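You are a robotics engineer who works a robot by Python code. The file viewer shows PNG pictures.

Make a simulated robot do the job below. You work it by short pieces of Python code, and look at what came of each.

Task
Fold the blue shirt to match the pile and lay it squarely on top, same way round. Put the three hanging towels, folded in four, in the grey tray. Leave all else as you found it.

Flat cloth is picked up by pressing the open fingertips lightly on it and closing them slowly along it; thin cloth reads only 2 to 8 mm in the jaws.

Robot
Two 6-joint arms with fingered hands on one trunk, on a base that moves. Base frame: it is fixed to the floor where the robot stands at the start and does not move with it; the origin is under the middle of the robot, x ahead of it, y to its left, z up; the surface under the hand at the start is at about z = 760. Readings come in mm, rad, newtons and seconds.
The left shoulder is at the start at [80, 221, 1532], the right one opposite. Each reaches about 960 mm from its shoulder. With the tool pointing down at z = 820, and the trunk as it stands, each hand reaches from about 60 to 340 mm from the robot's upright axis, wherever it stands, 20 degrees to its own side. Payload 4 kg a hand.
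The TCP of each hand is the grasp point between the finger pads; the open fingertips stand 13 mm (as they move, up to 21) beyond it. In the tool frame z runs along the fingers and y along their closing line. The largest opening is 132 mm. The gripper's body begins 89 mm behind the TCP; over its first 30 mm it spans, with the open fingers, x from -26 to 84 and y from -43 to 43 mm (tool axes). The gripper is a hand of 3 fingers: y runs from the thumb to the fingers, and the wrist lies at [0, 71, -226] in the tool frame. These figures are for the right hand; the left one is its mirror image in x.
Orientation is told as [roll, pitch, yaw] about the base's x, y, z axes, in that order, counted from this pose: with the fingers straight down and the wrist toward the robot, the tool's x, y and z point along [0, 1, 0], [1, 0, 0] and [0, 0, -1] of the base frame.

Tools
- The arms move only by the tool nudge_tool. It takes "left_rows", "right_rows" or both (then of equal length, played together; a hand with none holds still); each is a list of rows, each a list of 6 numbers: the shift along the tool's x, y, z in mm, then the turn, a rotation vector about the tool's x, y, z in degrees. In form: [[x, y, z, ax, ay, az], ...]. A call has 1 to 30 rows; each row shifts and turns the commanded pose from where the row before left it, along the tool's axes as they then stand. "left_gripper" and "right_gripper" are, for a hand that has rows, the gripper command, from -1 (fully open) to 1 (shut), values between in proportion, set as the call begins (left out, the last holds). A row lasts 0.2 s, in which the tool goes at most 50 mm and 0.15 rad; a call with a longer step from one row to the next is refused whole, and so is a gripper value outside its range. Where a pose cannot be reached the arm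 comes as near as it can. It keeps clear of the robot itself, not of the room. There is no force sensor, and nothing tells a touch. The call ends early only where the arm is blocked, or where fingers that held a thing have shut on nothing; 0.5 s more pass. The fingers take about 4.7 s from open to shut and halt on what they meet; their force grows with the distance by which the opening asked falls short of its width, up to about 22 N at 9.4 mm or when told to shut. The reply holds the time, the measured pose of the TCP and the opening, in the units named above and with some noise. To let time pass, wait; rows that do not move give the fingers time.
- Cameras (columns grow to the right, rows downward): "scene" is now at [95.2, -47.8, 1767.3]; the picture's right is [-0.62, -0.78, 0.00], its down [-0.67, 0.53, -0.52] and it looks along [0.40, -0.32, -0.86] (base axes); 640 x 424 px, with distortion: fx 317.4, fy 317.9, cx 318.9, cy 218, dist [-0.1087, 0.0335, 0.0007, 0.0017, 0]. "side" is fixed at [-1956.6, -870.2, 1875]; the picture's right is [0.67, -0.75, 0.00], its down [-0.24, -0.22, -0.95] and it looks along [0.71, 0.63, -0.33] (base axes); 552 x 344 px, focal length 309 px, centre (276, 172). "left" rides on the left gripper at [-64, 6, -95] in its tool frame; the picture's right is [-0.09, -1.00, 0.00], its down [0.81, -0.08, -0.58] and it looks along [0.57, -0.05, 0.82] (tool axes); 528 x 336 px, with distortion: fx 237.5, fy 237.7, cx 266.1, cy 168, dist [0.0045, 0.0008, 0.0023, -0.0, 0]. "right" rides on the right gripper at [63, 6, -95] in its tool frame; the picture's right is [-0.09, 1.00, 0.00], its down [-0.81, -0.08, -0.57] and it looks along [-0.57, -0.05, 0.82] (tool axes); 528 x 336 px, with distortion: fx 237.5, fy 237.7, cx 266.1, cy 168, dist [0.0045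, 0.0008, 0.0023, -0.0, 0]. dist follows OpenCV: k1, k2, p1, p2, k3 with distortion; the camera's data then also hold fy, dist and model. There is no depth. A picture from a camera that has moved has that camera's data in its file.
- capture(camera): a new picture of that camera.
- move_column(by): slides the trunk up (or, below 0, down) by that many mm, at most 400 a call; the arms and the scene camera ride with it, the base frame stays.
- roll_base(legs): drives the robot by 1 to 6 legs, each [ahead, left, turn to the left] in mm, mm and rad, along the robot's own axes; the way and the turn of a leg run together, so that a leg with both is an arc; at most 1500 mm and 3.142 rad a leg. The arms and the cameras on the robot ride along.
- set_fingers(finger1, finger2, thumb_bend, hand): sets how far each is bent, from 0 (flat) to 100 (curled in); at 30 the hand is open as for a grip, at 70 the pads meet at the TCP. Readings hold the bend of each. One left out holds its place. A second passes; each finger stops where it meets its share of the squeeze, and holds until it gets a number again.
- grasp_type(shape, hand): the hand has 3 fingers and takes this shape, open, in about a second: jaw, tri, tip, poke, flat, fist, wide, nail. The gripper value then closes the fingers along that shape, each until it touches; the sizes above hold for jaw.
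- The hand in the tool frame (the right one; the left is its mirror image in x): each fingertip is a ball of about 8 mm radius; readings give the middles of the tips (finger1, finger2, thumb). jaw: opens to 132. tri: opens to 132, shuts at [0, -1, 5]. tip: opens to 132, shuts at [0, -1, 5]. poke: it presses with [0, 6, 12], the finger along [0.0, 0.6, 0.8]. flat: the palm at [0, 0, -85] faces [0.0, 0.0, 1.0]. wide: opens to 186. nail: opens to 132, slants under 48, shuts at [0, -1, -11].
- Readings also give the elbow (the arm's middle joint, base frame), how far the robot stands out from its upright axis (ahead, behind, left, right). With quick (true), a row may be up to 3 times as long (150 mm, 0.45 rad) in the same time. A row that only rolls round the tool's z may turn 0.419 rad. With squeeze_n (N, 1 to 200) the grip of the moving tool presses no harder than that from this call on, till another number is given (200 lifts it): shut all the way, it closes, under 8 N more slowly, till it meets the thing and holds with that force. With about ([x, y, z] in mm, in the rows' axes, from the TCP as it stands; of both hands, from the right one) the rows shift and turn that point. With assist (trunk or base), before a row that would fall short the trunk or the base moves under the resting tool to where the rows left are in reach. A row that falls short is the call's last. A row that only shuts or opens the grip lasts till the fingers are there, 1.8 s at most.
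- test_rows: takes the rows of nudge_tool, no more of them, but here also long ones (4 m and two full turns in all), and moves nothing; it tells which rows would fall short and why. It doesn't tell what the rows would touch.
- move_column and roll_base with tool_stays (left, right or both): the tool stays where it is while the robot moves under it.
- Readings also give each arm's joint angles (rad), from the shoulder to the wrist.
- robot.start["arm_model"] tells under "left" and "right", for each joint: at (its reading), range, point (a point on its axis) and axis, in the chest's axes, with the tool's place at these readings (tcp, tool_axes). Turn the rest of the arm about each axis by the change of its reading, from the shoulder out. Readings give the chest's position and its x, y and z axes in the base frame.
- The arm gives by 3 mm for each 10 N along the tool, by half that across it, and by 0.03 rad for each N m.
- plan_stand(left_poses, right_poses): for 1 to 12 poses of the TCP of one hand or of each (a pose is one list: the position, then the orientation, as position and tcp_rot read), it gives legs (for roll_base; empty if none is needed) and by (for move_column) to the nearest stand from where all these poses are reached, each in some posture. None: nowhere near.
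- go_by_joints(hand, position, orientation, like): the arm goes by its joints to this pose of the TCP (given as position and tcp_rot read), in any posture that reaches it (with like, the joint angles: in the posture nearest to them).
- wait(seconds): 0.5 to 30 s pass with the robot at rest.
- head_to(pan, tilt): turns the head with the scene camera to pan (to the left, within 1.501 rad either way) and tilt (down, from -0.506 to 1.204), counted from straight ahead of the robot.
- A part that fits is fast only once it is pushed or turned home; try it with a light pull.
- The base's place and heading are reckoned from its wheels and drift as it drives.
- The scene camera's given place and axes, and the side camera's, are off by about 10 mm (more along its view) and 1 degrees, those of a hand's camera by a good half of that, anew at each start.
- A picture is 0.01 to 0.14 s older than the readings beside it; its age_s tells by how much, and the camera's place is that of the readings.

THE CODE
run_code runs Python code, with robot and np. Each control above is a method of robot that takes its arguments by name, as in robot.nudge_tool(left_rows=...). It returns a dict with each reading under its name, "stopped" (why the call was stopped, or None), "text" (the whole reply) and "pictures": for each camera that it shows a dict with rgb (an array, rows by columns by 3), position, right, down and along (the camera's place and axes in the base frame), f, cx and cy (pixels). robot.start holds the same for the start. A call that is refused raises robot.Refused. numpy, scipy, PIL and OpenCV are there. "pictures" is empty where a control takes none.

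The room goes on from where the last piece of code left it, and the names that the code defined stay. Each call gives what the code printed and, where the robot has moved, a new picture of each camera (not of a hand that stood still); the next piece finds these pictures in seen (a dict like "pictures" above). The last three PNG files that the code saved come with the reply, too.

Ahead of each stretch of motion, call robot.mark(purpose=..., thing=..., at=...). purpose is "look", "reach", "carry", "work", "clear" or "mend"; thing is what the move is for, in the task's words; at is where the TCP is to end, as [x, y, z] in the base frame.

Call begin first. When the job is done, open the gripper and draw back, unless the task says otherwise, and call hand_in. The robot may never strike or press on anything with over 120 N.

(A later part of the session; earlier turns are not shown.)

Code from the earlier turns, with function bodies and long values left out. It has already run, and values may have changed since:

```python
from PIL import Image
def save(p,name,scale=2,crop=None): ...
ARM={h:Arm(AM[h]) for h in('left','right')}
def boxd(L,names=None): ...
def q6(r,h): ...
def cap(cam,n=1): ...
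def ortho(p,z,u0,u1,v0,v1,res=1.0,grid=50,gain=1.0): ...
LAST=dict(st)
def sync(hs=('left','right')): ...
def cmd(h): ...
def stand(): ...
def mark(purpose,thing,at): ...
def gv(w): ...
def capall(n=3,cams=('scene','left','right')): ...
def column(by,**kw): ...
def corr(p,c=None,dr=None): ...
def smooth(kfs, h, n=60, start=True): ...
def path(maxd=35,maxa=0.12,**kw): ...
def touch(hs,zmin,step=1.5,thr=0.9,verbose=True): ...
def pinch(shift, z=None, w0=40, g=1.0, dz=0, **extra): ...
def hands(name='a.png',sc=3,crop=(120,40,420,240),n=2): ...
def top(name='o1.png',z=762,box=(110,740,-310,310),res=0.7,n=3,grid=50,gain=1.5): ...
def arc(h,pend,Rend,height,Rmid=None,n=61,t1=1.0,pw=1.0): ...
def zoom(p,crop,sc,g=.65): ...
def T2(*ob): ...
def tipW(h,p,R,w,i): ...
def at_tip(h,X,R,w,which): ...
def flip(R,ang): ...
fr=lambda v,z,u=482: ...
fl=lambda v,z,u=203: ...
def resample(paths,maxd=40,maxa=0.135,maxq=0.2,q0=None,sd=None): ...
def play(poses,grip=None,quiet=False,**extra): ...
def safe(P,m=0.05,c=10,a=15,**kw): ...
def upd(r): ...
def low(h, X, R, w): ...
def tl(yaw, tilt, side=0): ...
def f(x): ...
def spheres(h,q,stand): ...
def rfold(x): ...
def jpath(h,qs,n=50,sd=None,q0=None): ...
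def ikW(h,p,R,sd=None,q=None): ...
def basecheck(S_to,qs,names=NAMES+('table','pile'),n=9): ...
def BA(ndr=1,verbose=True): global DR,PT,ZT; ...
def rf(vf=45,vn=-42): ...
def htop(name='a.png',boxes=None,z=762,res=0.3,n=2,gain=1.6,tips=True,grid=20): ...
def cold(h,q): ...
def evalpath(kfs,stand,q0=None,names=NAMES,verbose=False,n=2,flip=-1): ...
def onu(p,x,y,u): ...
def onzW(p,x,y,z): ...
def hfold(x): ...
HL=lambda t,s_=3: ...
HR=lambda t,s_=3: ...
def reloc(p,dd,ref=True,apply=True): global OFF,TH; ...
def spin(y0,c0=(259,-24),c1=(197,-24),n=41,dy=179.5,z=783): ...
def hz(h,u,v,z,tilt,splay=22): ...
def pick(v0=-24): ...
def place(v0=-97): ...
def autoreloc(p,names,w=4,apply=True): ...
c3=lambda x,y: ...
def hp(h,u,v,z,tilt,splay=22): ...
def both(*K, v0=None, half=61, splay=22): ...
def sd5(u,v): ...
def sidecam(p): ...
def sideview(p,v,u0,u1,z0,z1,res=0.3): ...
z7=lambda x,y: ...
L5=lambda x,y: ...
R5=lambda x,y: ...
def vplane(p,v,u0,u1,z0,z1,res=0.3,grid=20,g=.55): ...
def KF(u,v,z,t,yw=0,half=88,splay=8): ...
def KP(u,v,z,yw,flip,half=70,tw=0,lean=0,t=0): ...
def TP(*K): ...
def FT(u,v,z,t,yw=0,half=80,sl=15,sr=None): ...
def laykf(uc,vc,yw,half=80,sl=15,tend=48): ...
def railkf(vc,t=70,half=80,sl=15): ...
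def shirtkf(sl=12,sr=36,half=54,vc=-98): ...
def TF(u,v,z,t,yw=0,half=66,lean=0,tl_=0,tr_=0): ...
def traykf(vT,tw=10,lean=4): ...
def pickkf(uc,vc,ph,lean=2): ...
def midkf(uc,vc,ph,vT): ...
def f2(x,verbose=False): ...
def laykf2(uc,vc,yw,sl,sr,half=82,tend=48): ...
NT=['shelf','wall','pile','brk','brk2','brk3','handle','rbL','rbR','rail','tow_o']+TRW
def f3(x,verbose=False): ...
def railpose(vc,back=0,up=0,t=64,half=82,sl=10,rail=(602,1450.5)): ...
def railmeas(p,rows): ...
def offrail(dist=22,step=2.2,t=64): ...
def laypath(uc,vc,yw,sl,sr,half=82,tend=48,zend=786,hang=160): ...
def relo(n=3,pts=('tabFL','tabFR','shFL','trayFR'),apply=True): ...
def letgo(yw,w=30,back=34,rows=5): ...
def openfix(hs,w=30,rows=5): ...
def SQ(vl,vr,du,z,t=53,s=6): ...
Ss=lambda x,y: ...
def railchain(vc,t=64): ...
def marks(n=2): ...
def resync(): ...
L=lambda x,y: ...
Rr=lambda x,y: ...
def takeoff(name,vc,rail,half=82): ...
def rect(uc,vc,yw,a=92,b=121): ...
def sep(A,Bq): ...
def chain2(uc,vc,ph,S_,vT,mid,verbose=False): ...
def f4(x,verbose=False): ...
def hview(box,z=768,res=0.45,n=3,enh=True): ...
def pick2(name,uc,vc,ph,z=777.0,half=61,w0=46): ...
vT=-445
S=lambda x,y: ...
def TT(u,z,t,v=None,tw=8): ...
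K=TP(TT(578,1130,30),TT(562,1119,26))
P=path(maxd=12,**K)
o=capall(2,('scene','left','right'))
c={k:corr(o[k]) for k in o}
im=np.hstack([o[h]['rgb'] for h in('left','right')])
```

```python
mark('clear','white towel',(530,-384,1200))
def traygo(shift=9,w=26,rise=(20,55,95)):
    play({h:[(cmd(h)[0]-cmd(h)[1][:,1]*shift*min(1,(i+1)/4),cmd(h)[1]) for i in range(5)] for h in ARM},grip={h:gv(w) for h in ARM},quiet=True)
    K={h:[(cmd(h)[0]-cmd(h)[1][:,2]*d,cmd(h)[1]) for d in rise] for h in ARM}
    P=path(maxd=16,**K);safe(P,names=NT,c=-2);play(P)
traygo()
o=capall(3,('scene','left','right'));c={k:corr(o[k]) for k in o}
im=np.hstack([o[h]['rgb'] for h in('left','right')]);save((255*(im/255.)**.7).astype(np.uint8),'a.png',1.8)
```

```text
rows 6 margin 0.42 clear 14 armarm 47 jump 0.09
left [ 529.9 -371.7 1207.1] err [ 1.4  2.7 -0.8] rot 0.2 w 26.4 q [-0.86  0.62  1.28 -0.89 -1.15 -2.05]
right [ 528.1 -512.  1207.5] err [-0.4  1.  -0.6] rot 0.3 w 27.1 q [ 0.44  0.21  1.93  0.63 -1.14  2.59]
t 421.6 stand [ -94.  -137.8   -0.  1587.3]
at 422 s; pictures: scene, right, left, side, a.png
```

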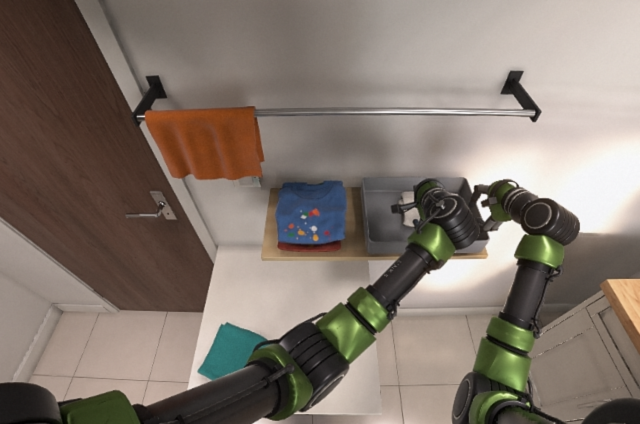

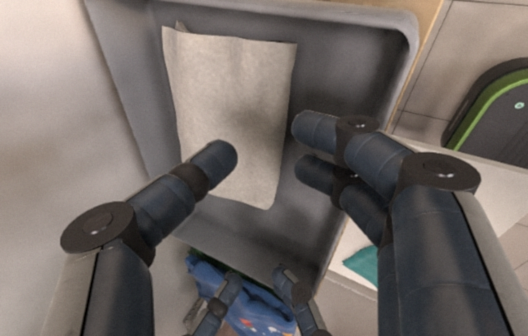

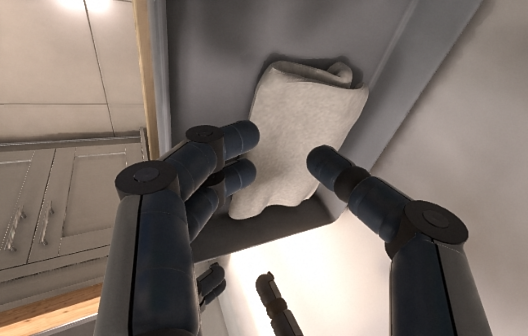

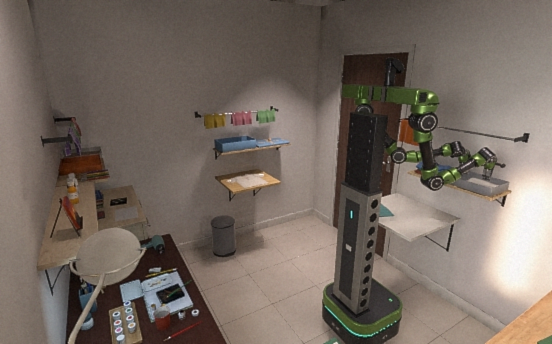

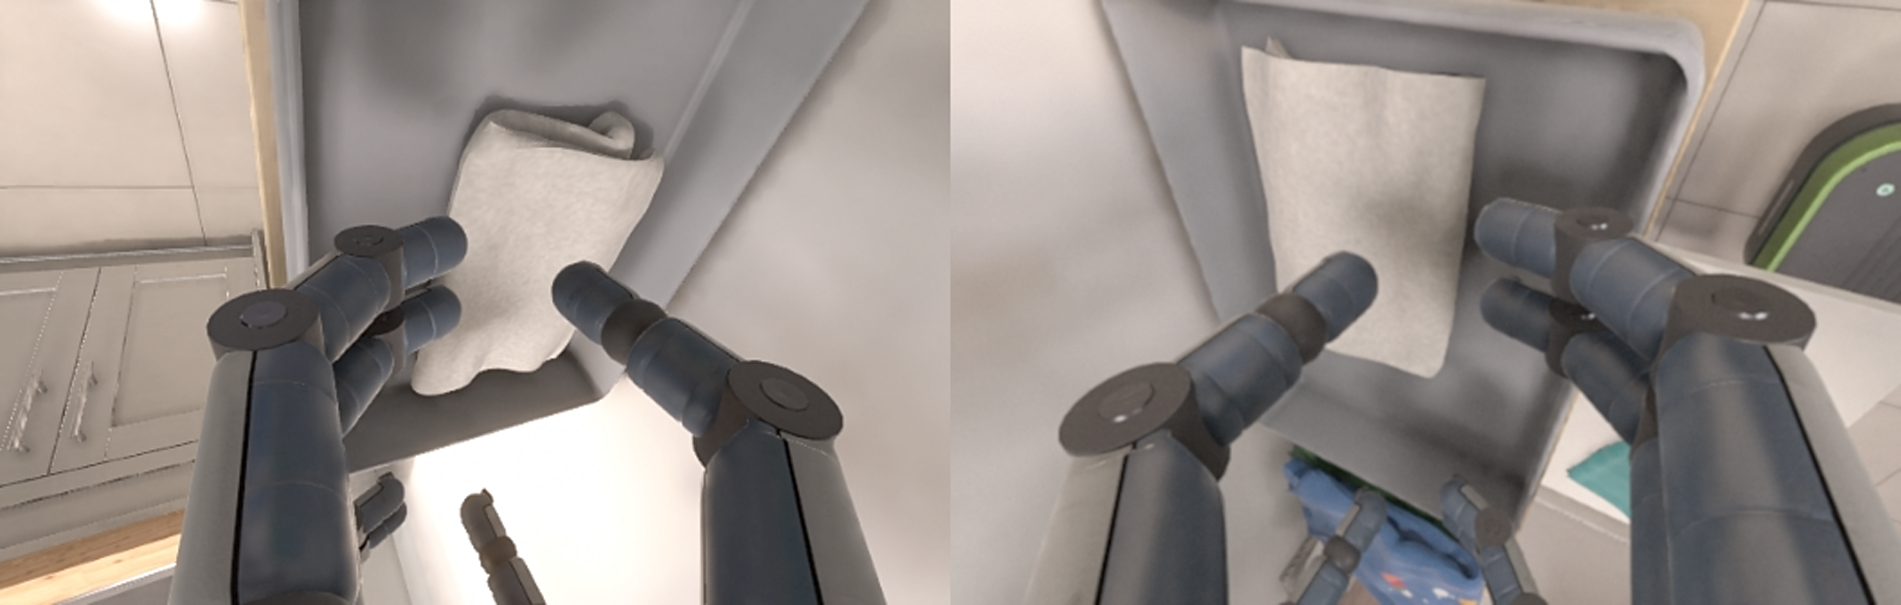

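```python
L=lambda x,y:(c['left'],x/1.8,y/1.8)
Rr=lambda x,y:(c['right'],(x-950)/1.8,y/1.8)
print('fold L',T2(L(490,117),Rr(1436,376)),'fold R',T2(L(417,388),Rr(1485,78)))
print('far L',[onzW(*L(663,159),z).round(0) for z in(1110,1120,1130)],'far R',[onzW(*Rr(1243,47),z).round(0) for z in(1105,1115)])
Image.fromarray(np.hstack([ortho(c[h],1112,480,730,-590,-240,0.4,50,1.4) for h in('left','right')])).save('o1.png')
```

```text
fold L (array([ 561.7, -354.2, 1113.7]), [2.9, 2.9]) fold R (array([ 552.4, -541. , 1115.1]), [2.5, 2.5])
far L [array([ 691., -372., 1110.]), array([ 678., -368., 1120.]), array([ 666., -363., 1130.])] far R [array([ 684., -534., 1105.]), array([ 674., -537., 1115.])]
at 422 s; pictures: o1.png
```

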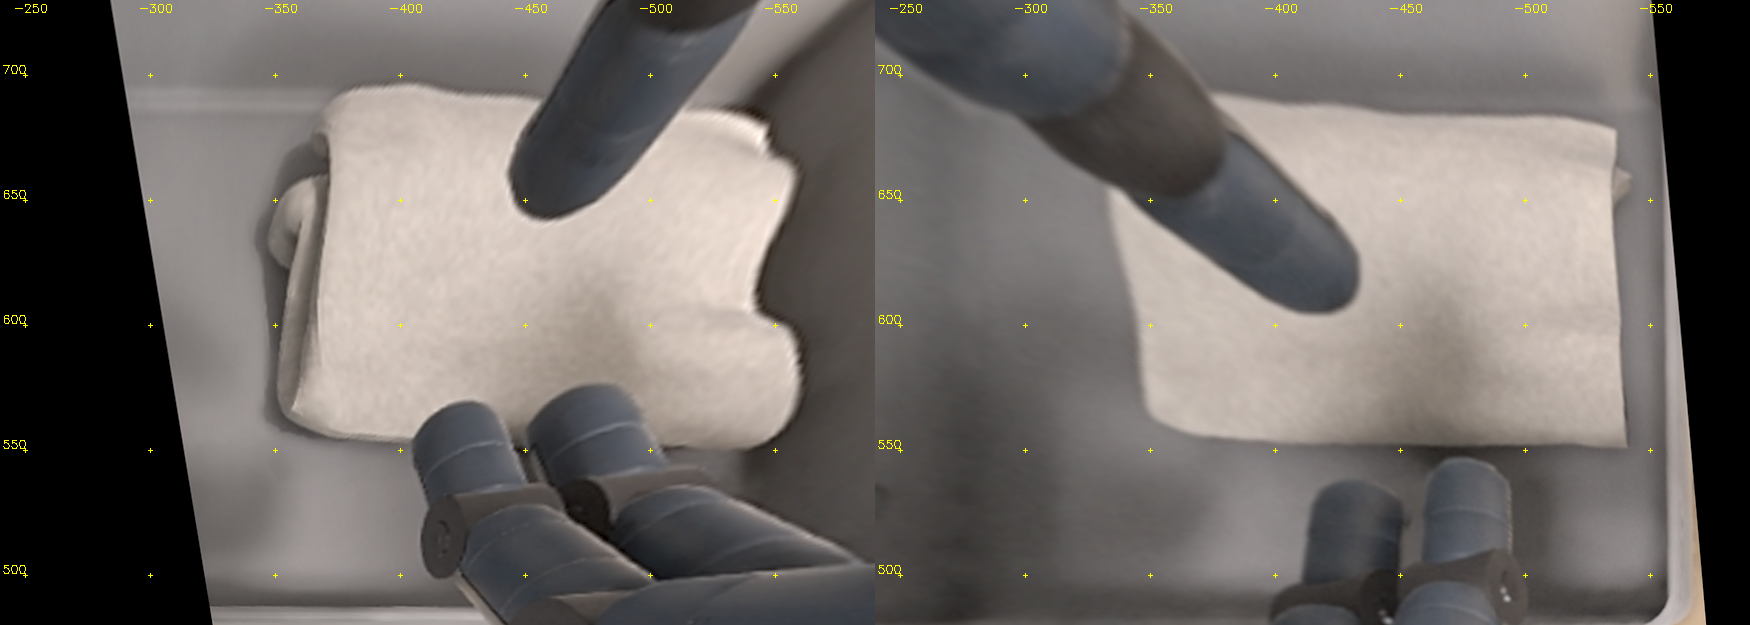

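```python
K=TP(TF(440,-410,1262,26,4,66,5,8,8),TF(345,-270,1190,16,28,63,4,5,5),TF(300,-20,1040,6,58,62,3,2,2),TF(276,130,950,0,68.5,61,3))
mark('reach','teal towel',TF(276,130,777,0,68.5,61,3)['left'][0])
P=path(maxd=42,maxa=.13,**K);safe(P,names=NT,verbose=True,step=3)
```

```text
l [ 502 -371 1238] [-0.9  0.6  1.4 -0.9 -1.2 -2.1] m0.76 trF 85 | r [ 501 -508 1238] [ 0.5  0.2  2.   0.6 -1.2  2.6] m0.38 trF 84 | aa 53
l [ 400 -320 1253] [-1.   0.4  1.7 -1.  -1.6 -2.1] m0.42 trF 142 | r [ 421 -447 1253] [ 0.5  0.1  2.3  0.7 -1.5  2.6] m0.27 trF 131 | aa 42
l [ 328 -235 1203] [-1.   0.2  1.9 -1.  -1.8 -2. ] m0.19 pile 134 | r [ 380 -350 1203] [ 0.2 -0.1  2.3  0.7 -1.5  2.6] m0.23 trF 109 | aa 33
l [ 288 -145 1146] [-1.   0.   2.1 -1.  -1.9 -1.9] m0.11 pile 149 | r [ 366 -243 1146] [-0.1 -0.1  2.2  0.5 -1.3  2.6] m0.34 pile 79 | aa 32
l [ 264  -57 1086] [-0.8 -0.2  2.1 -0.9 -1.8 -1.7] m0.16 pile 174 | r [ 359 -136 1086] [-0.4 -0.1  2.   0.4 -1.2  2.6] m0.35 pile 49 | aa 34
l [ 243   33 1027] [-0.5 -0.4  2.1 -0.8 -1.7 -1.6] m0.34 pile 194 | r [ 350  -29 1027] [-0.6  0.1  1.7  0.4 -1.1  2.7] m0.35 pile 41 | aa 35
l [223 125 967] [-0.1 -0.5  2.  -0.7 -1.3 -1.7] m0.35 shelf 225 | r [338  77 967] [-0.8  0.3  1.2  0.3 -0.9  2.7] m0.31 shelf 49 | aa 33
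l [219 152 950] [ 0.  -0.5  2.  -0.7 -1.2 -1.8] m0.20 shelf 238 | r [333 108 950] [-0.9  0.4  1.   0.4 -0.8  2.7] m0.33 shelf 62 | aa 29
rows 20 margin 0.11 clear 41 armarm 29 jump 0.46
at 422 s; pictures: none, as the robot has not moved
```

```python
play(P,grip={'left':gv(46),'right':gv(46)})
column(-118)
o=hview((110,450,-60,310),enh=False)
save(zoom(cap('scene',2),(350,120,520,260),6,.8),'s.png',1)
```

```text
left [220.3 158.5 950.1] err [1.  6.1 0.1] rot 0.3 w 45.8 q [ 0.06 -0.48  1.98 -0.65 -1.2  -1.84]
right [331.8 110.7 950.6] err [-0.9  3.1  0.6] rot 0.2 w 46.2 q [-0.87  0.41  1.03  0.35 -0.81  2.67]
t 426.3 stand [ -96.1 -134.1   -0.  1587.3]
left [220.8 158.4 831.6] err [0. 0. 0.] rot 0.0 w 45.8 q [ 0.06 -0.48  1.98 -0.65 -1.2  -1.83]
right [332.3 110.9 832.8] err [0. 0. 0.] rot 0.0 w 46.2 q [-0.87  0.41  1.03  0.35 -0.81  2.67]
t 428.4 stand [ -96.  -133.6   -0.  1470. ]
at 428 s; pictures: scene, right, left, side, a.png, s.png
```

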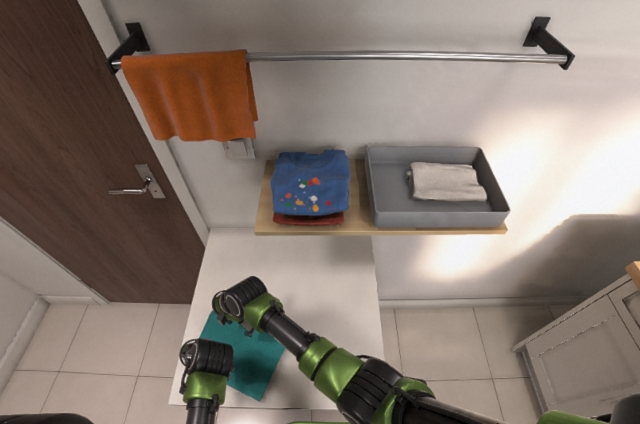

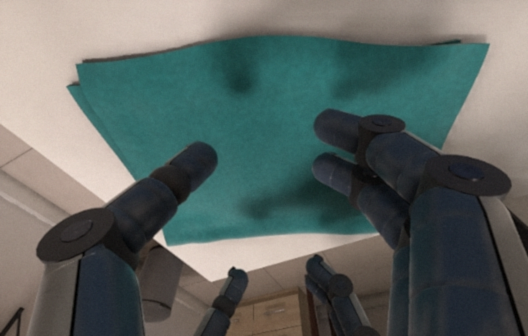

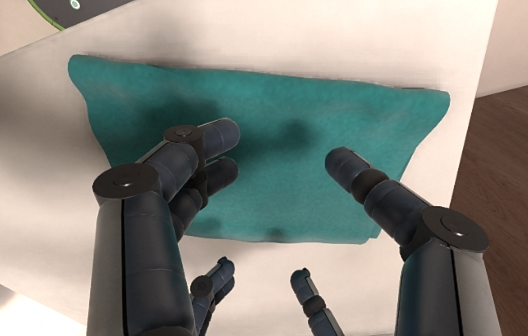

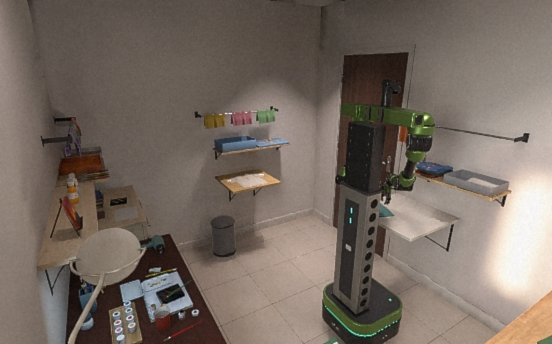

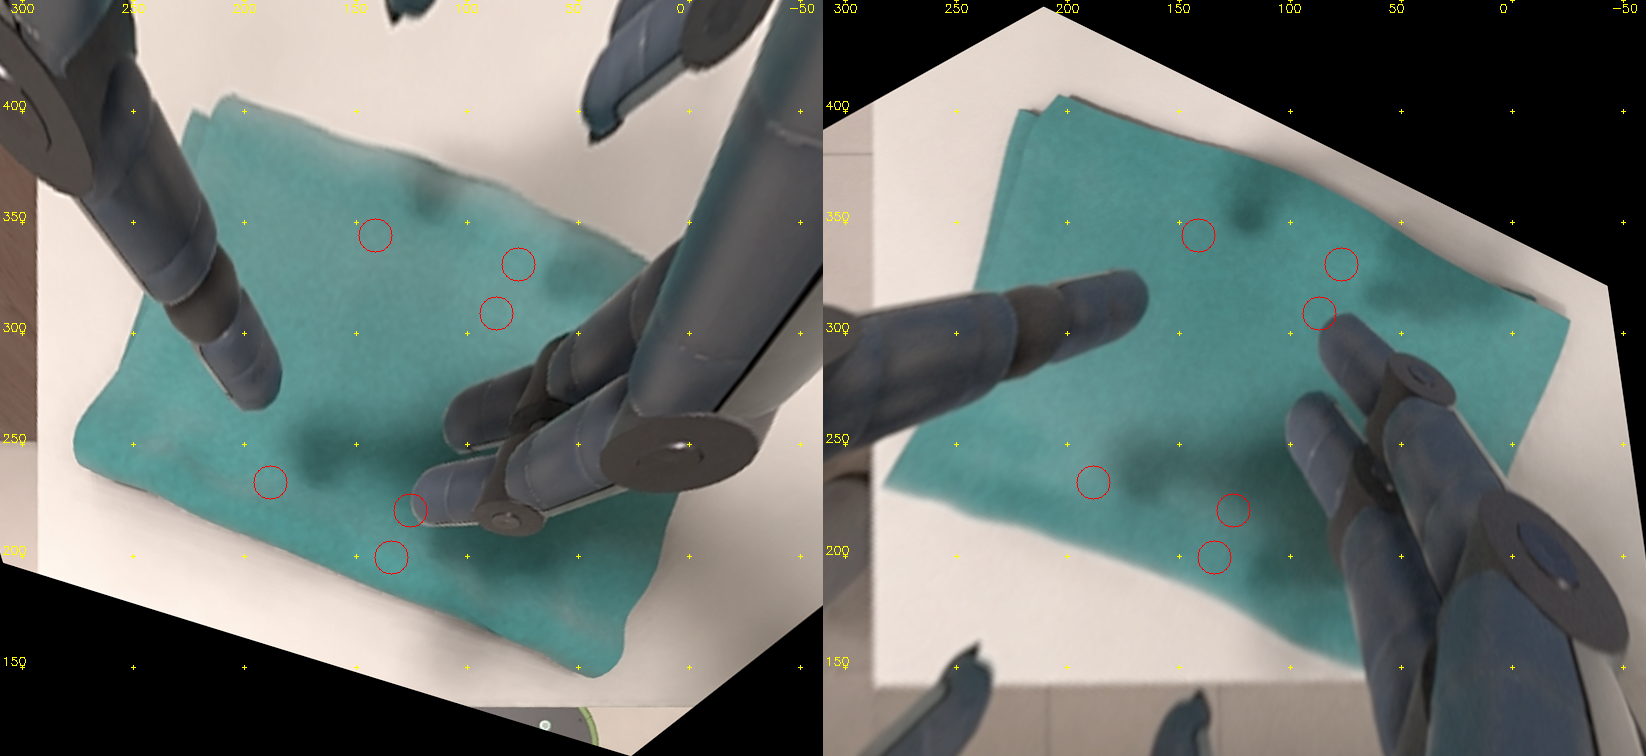

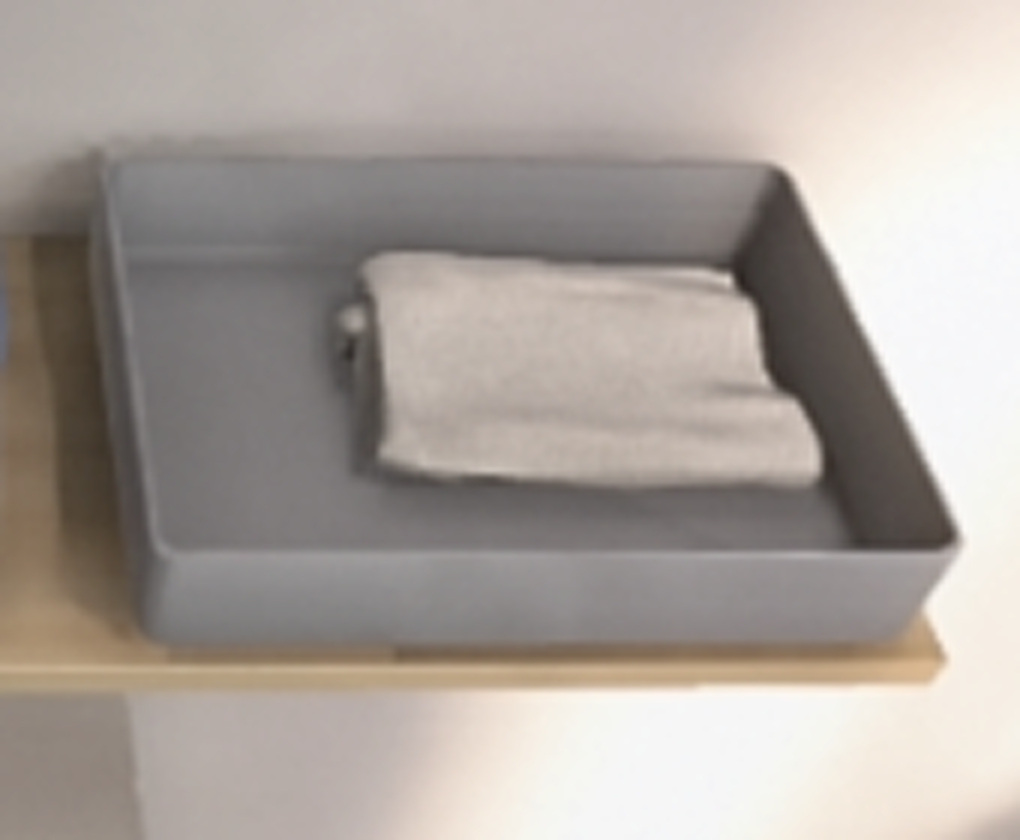

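```python
pick2('teal towel',275,126.5,70,z=777.5)
pinch({'left':0,'right':0},w0=46,dz=.5)
mark('work','teal towel (second fold)',cmd('left')[0]+np.array([0,0,45]))
P=path(maxd=10,**TP(TF(276,124,820,0,70,61,3)));safe(P,names=NT);play(P)
print(LAST['left_fingertips'],LAST['right_fingertips'])
o=capall(2,('left','right'))
im=np.hstack([o[h]['rgb'] for h in('left','right')]);save((255*(im/255.)**.8).astype(np.uint8),'a.png',1.8)
```

```text
rows 5 margin 0.21 clear 93 armarm 30 jump 0.08
left [218.  147.1 779.6] err [ 0.3 -0.3  2.1] rot 0.4 w 46.0 q [ 0.   -0.45  1.8  -0.71 -1.15 -1.66]
right [332.3 106.2 778.9] err [-0.   0.6  1.4] rot 0.4 w 46.6 q [-0.87  0.48  0.74  0.46 -0.62  2.51]
t 429.9 stand [ -96.6 -134.    -0.  1470.1]
[[-11.7, 29.9, 4.6], [11.8, 31.2, 5.7], [0.0, -32.2, 4.1]] [[11.6, 32.2, 4.1], [-12.7, 31.1, 4.3], [-0.1, -32.1, 4.2]]
left [219.2 146.6 779.7] err [ 1.5 -0.7  1.7] rot 0.5 w 8.8 q [ 0.   -0.45  1.8  -0.71 -1.15 -1.66]
right [332.1 106.3 778.9] err [-0.2  0.7  0.9] rot 0.1 w 4.0 q [-0.86  0.48  0.74  0.47 -0.63  2.5 ]
t 434.2 stand [ -96.7 -134.5   -0.  1470. ]
left [[-11.9, 8.1, 4.5], [12.5, 11.6, 4.6], [-0.3, -12.2, 3.3]] [70.0, 68.0, 66.0]
right [[12.0, 12.0, 5.0], [-12.2, 11.9, 6.1], [-0.9, -9.1, 3.5]] [68.0, 68.0, 70.0]
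rows 5 margin 0.25 clear 91 armarm 32 jump 0.05
left [219.7 145.  820.3] err [1.  0.2 0.3] rot 0.3 w 8.1 q [-0.01 -0.47  1.94 -0.68 -1.24 -1.72]
right [333.1 103.2 819.6] err [-0.3  0.1 -0.4] rot 0.2 w 3.7 q [-0.86  0.41  0.99  0.39 -0.79  2.6 ]
t 435.8 stand [ -95.8 -133.7   -0.  1469.9]
[[-11.9, 8.1, 4.5], [12.2, 7.6, 4.0], [0.2, -11.6, 3.7]] [[12.0, 12.0, 5.0], [-12.2, 11.7, 5.2], [-0.9, -9.1, 3.5]]
at 436 s; pictures: scene, right, left, side, a.png
```

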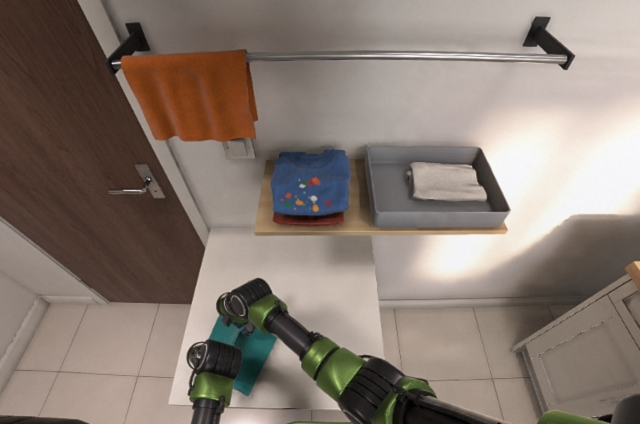

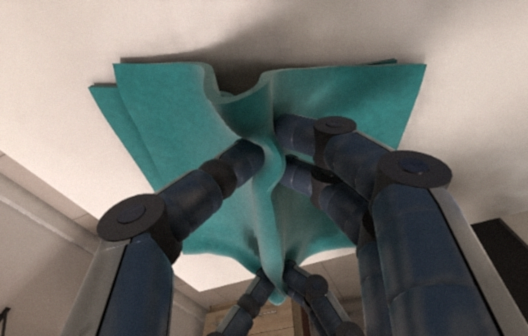

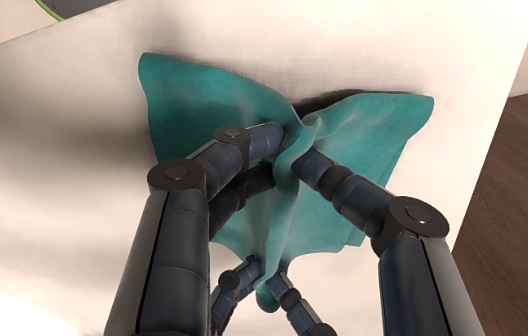

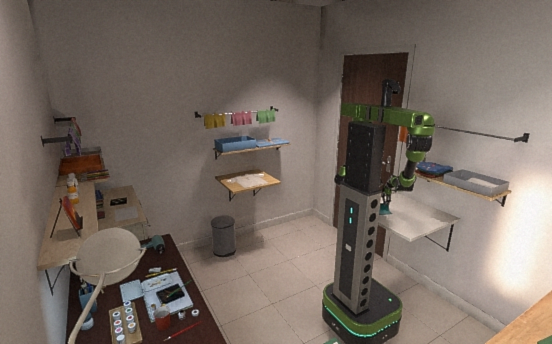

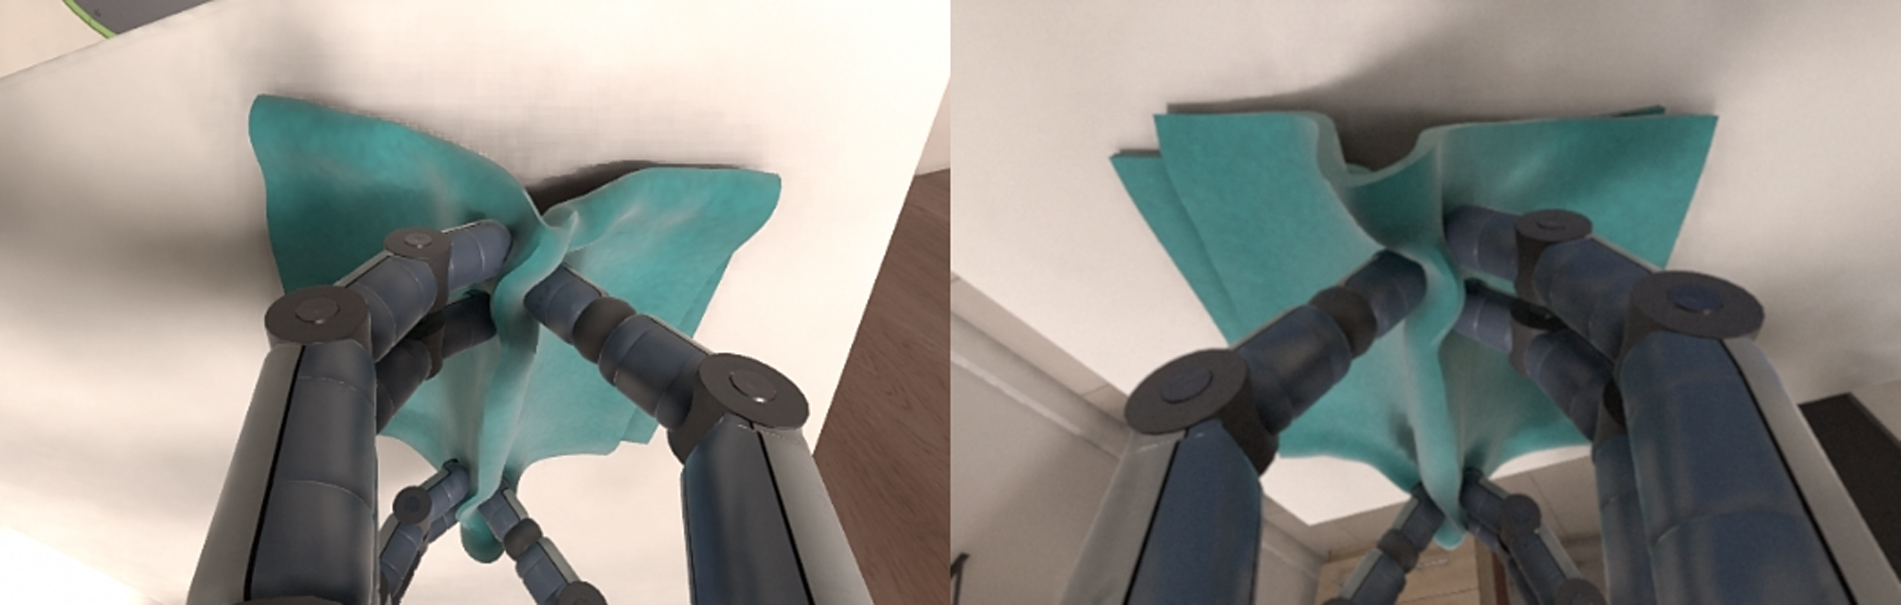

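```python
K=TP(TF(280,110,885,14,69,61,3),TF(288,55,897,32,66,61,4),TF(300,-30,850,36,60,61,4),TF(312,-120,845,32,50,61,4,2,2),TF(322,-200,915,20,38,61,4,3,3))
mark('carry','teal towel',(560,-355,1140))
P=path(maxd=26,**K);safe(P,names=NT+['table'],verbose=True,step=3)
play(P)
print(LAST['left_fingertips'],LAST['right_fingertips'])
sd=stand();Ls=np.vstack([spheres(h,q6(LAST,h),(*sd[:3],1588)) for h in ARM]);bd=boxd(Ls,NT);print(min(bd,key=bd.get),min(bd.values()))
o=capall(2,('left','right'))
im=np.hstack([o[h]['rgb'] for h in('left','right')]);save((255*(im/255.)**.8).astype(np.uint8),'a.png',1.8)
```

```text
l [220 143 846] [-0.1 -0.5  2.  -0.8 -1.3 -1.7] m0.34 table 91 | r [334 101 846] [-0.8  0.3  1.1  0.4 -0.8  2.6] m0.41 table 91 | aa 33
l [227 113 893] [-0.6 -0.5  2.  -1.1 -1.7 -1.4] m0.34 table 128 | r [340  67 893] [-0.7  0.1  1.5  0.7 -0.7  2.4] m0.65 shelf 97 | aa 38
l [237  52 883] [-0.9 -0.3  1.8 -1.2 -1.9 -1.3] m0.12 table 111 | r [347  -1 883] [-0.5 -0.1  1.6  1.2 -0.6  1.9] m0.75 table 111 | aa 39
l [249  -7 849] [-1.  -0.2  1.6 -1.2 -1.9 -1.2] m0.10 table 76 | r [353 -69 849] [-0.4 -0.1  1.5  1.4 -0.7  1.6] m0.66 table 76 | aa 28
l [263 -70 845] [-1.1 -0.1  1.5 -1.2 -1.9 -1.2] m0.15 table 74 | r [ 358 -146  845] [-0.2 -0.2  1.6  1.3 -0.8  1.7] m0.53 table 74 | aa 25
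l [ 277 -125  876] [-1.1 -0.1  1.6 -1.1 -1.8 -1.4] m0.25 table 110 | r [ 359 -214  876] [-0.1 -0.3  1.8  1.  -0.8  2. ] m0.43 table 109 | aa 26
l [ 284 -152  915] [-1.  -0.   1.7 -1.1 -1.7 -1.5] m0.27 table 152 | r [ 360 -248  915] [-0.  -0.3  2.   0.8 -1.   2.2] m0.40 shelf 91 | aa 25
rows 18 margin 0.10 clear 74 armarm 25 jump 0.46
left [ 285.6 -153.6  915.6] err [ 1.2 -1.7  0.6] rot 0.8 w 7.7 q [-1.05 -0.04  1.75 -1.07 -1.75 -1.52]
right [ 359.5 -248.7  913.6] err [-0.1 -0.6 -1.4] rot 0.5 w 2.9 q [-0.02 -0.28  1.97  0.82 -0.96  2.21]
t 440.0 stand [ -95.9 -135.9   -0.  1469.9]
[[-11.3, 6.2, 3.8], [12.5, 7.1, 3.3], [0.0, -12.2, 3.8]] [[12.5, 10.2, 4.2], [-12.6, 10.3, 5.1], [-0.9, -9.1, 3.5]]
shelf 79.5738125575547
at 440 s; pictures: scene, right, left, side, a.png
```

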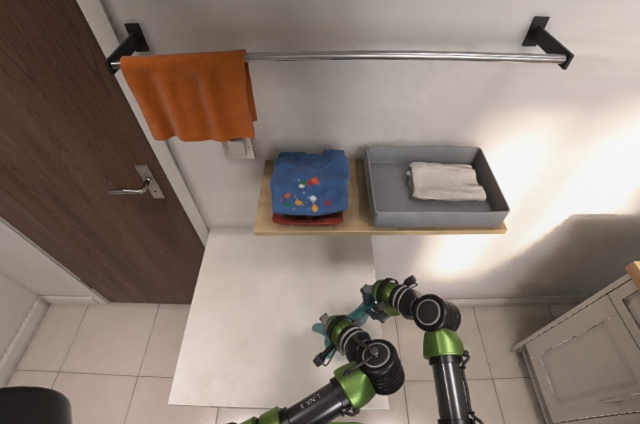

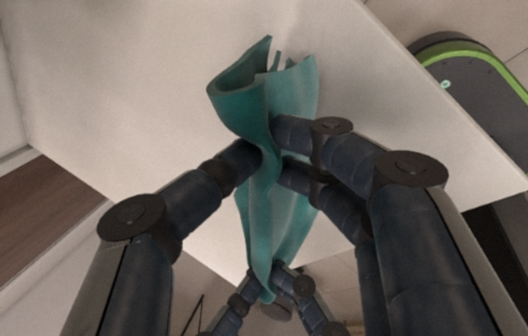

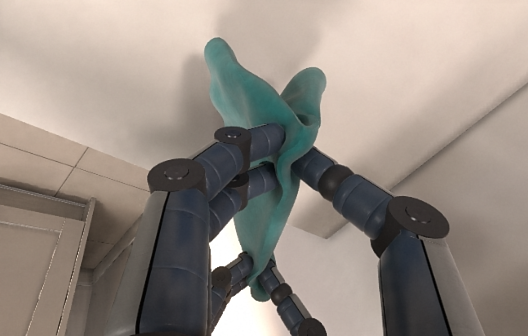

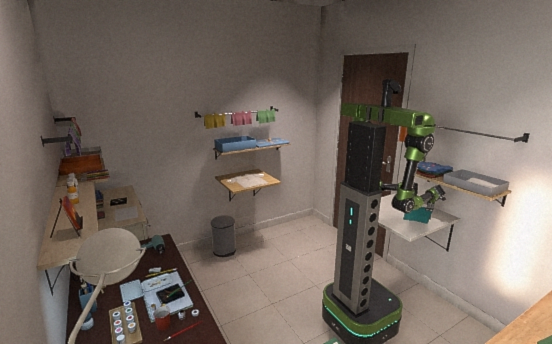

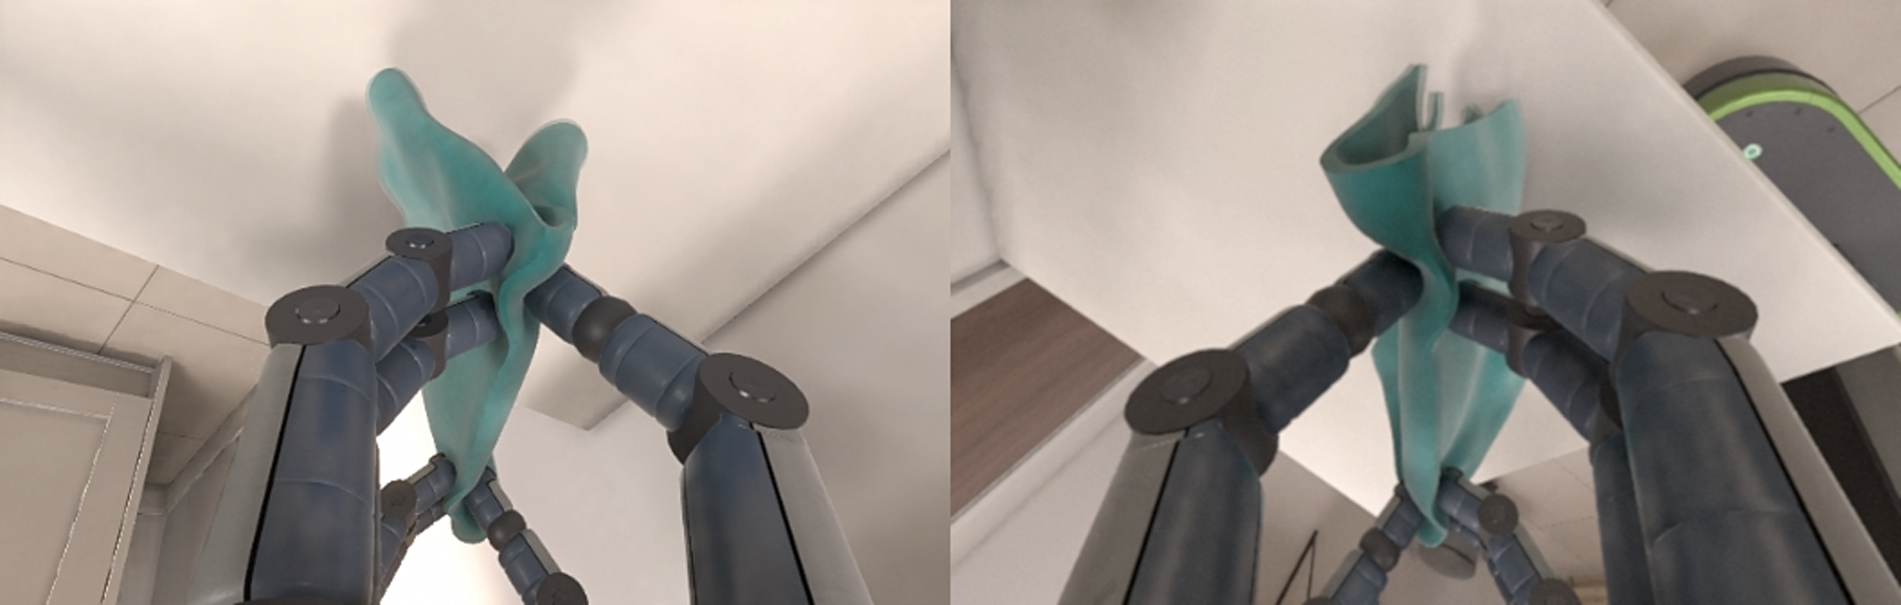

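```python
column(118)
vT=-430
K=TP(TF(350,-320,1200,25,18,61,5,8,8),TF(440,vT+10,1295,42,2,61,5,10,10),TF(590,vT,1285,48,0,61,5,8,8))
P=path(maxd=38,**K);safe(P,names=NT)
play(P);sync()
o=capall(2,('scene','left','right'));c={k:corr(o[k]) for k in o}
im=np.hstack([o[h]['rgb'] for h in('left','right')]);save((255*(im/255.)**.7).astype(np.uint8),'a.png',1.8)
save(zoom(o['scene'],(350,120,520,260),6,.8),'s.png',1)
```

```text
left [ 285.4 -154.2 1033.1] err [0. 0. 0.] rot 0.0 w 7.7 q [-1.05 -0.04  1.75 -1.07 -1.75 -1.52]
right [ 359.8 -249.3 1031.4] err [0. 0. 0.] rot 0.0 w 2.9 q [-0.02 -0.28  1.97  0.82 -0.97  2.22]
t 443.7 stand [ -96.  -135.9   -0.  1587. ]
rows 15 margin 0.16 clear 79 armarm 23 jump 0.13
left [ 589.6 -371.5 1283.7] err [-0.4 -2.5 -1.3] rot 0.7 w 7.7 q [-0.84  0.64  1.27 -1.24 -0.94 -1.87]
right [ 588.8 -491.3 1286.3] err [-1.2 -0.3  1.3] rot 0.3 w 2.6 q [ 0.39  0.21  1.94  0.81 -0.81  2.45]
t 447.6 stand [ -93.1 -137.6   -0.  1587. ]
at 448 s; pictures: scene, right, left, side, a.png, s.png
```

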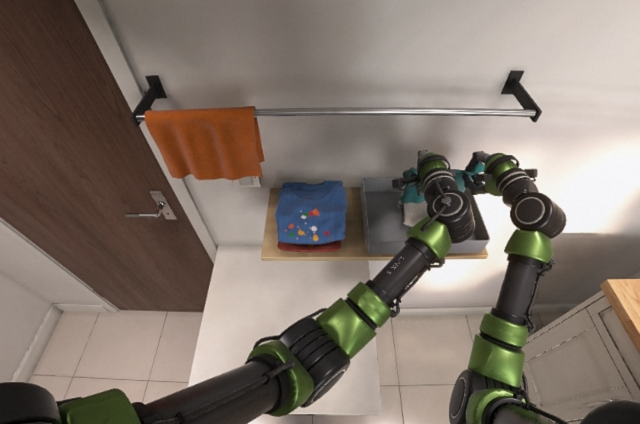

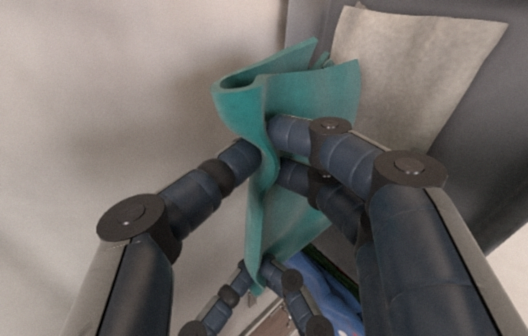

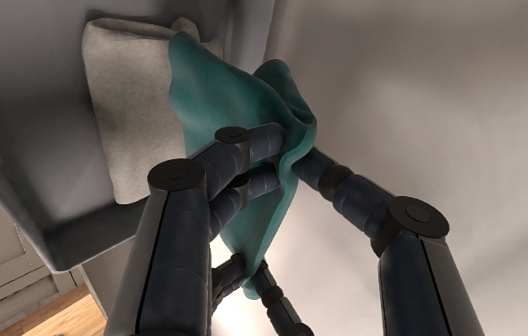

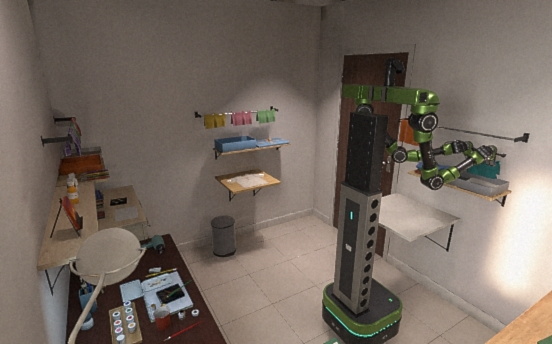

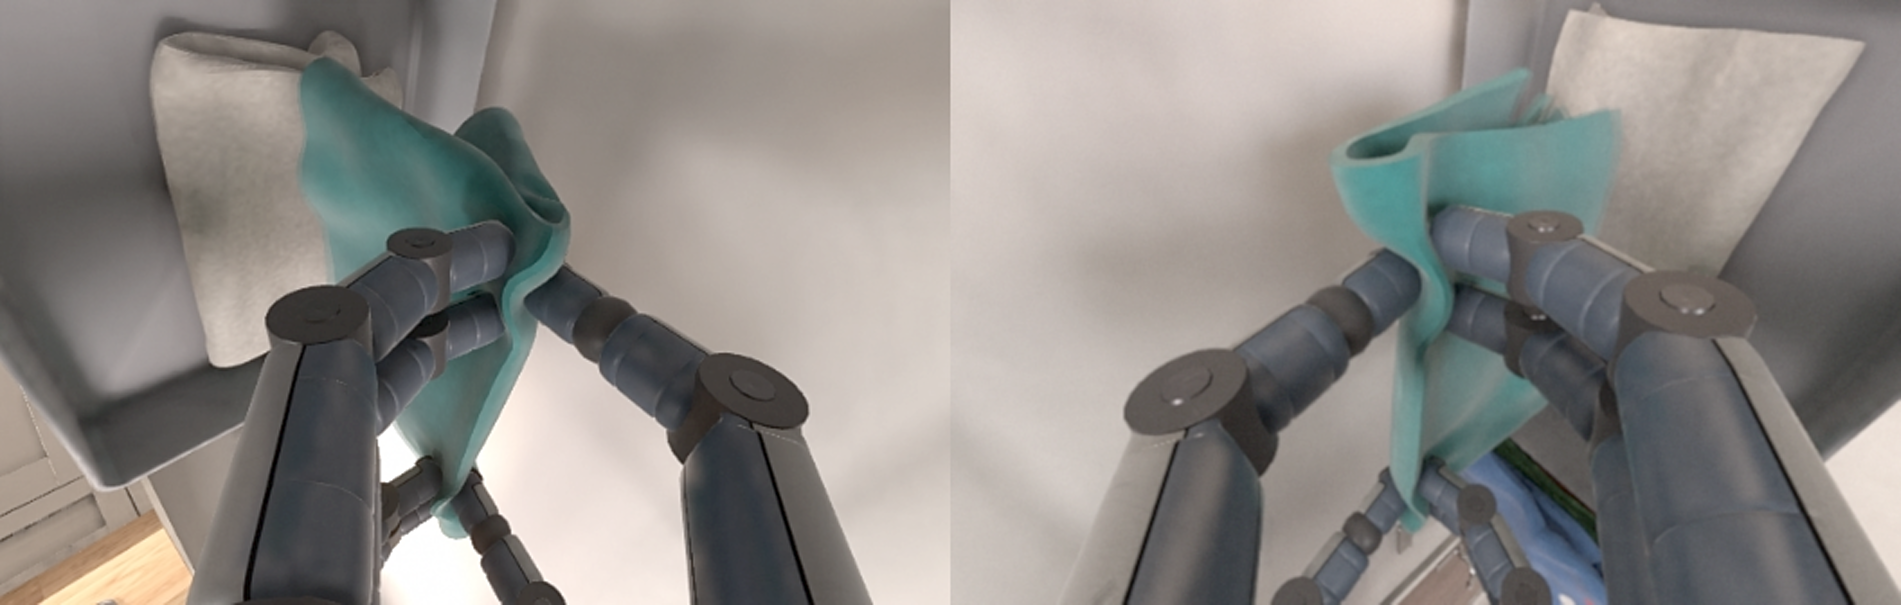

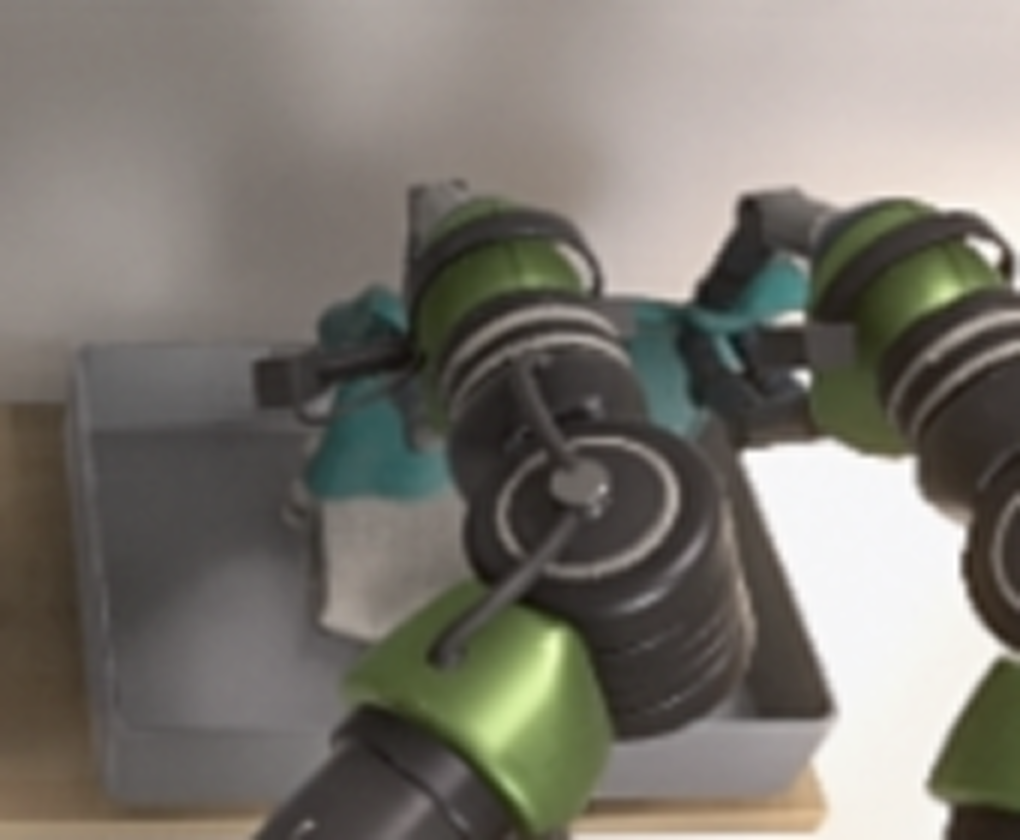

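```python
L=lambda x,y:(c['left'],x/1.8,y/1.8)
Rr=lambda x,y:(c['right'],(x-950)/1.8,y/1.8)
S=lambda x,y:(c['scene'],350+(x+.5)/6-.5,120+(y+.5)/6-.5)
print('near L',T2(L(315,62),S(308,480)),'far L',T2(L(497,108),S(320,328)))
for xy in((1618,110),(1527,70)): print('R',[onzW(*Rr(*xy),z).round(0) for z in(1165,1180)])
print('white fold L',T2(L(160,50),S(324,622)),'white fold R',T2(L(213,362),Rr(1863,42)))
```

```text
near L (array([ 580.9, -336.6, 1195.8]), [0.5, 0.5]) far L (array([ 673.7, -355.8, 1198.2]), [0.0, 0.0])
R [array([ 608., -512., 1165.]), array([ 602., -516., 1180.])]
R [array([ 657., -518., 1165.]), array([ 646., -521., 1180.])]
white fold L (array([ 560.5, -355.2, 1119.6]), [0.8, 0.8]) white fold R (array([ 552.1, -541.2, 1112.6]), [0.2, 0.2])
at 448 s; pictures: none, as the robot has not moved
```

```python
vT=-433
K=TP(TT(645,1265,48),TT(672,1254,48),TT(662,1235,47),TT(630,1200,42),TT(590,1166,34),TT(556,1144,27))
P=path(maxd=15,**K);safe(P,names=NT,c=0,verbose=True,step=3)
play(P)
o=capall(2,('scene','left','right'));c={k:corr(o[k]) for k in o}
im=np.hstack([o[h]['rgb'] for h in('left','right')]);save((255*(im/255.)**.7).astype(np.uint8),'a.png',1.8)
```

```text
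l [ 603 -372 1279] [-0.8  0.7  1.2 -1.3 -0.9 -1.8] m0.85 rail 76 | r [ 603 -492 1281] [ 0.4  0.2  1.9  0.8 -0.8  2.4] m0.58 rail 75 | aa 43
l [ 644 -372 1265] [-0.8  0.8  1.  -1.4 -0.8 -1.7] m0.64 wall 68 | r [ 644 -494 1265] [ 0.4  0.3  1.7  0.9 -0.7  2.3] m0.65 wall 69 | aa 48
l [ 666 -372 1242] [-0.8  0.8  0.8 -1.4 -0.8 -1.5] m0.44 wall 46 | r [ 666 -494 1242] [ 0.3  0.4  1.6  0.9 -0.6  2.3] m0.73 wall 46 | aa 52
l [ 638 -372 1208] [-0.8  0.8  0.8 -1.3 -0.8 -1.6] m0.51 wall 71 | r [ 638 -494 1208] [ 0.4  0.3  1.6  0.9 -0.7  2.3] m0.70 trR 64 | aa 50
l [ 605 -372 1178] [-0.8  0.7  0.9 -1.2 -0.9 -1.7] m0.58 trF 61 | r [ 605 -494 1178] [ 0.4  0.2  1.7  0.8 -0.8  2.4] m0.62 trR 47 | aa 47
l [ 569 -372 1151] [-0.8  0.7  1.  -1.  -0.9 -1.8] m0.66 trF 24 | r [ 569 -494 1151] [ 0.4  0.2  1.7  0.7 -0.9  2.5] m0.54 trF 24 | aa 44
l [ 556 -372 1144] [-0.8  0.7  1.  -1.  -1.  -1.9] m0.68 trF 11 | r [ 556 -494 1144] [ 0.4  0.2  1.7  0.7 -0.9  2.5] m0.51 trF 11 | aa 43
rows 17 margin 0.44 clear 11 armarm 43 jump 0.22
left [ 557.  -372.7 1144.2] err [ 1.  -0.7  0.2] rot 0.3 w 7.5 q [-0.83  0.65  1.03 -0.99 -0.98 -1.87]
right [ 557.1 -493.5 1143.6] err [ 1.1  0.5 -0.4] rot 0.4 w 2.4 q [ 0.38  0.18  1.75  0.66 -0.93  2.49]
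t 453.6 stand [ -93.5 -137.6   -0.  1587.1]
at 454 s; pictures: scene, right, left, side, a.png
```

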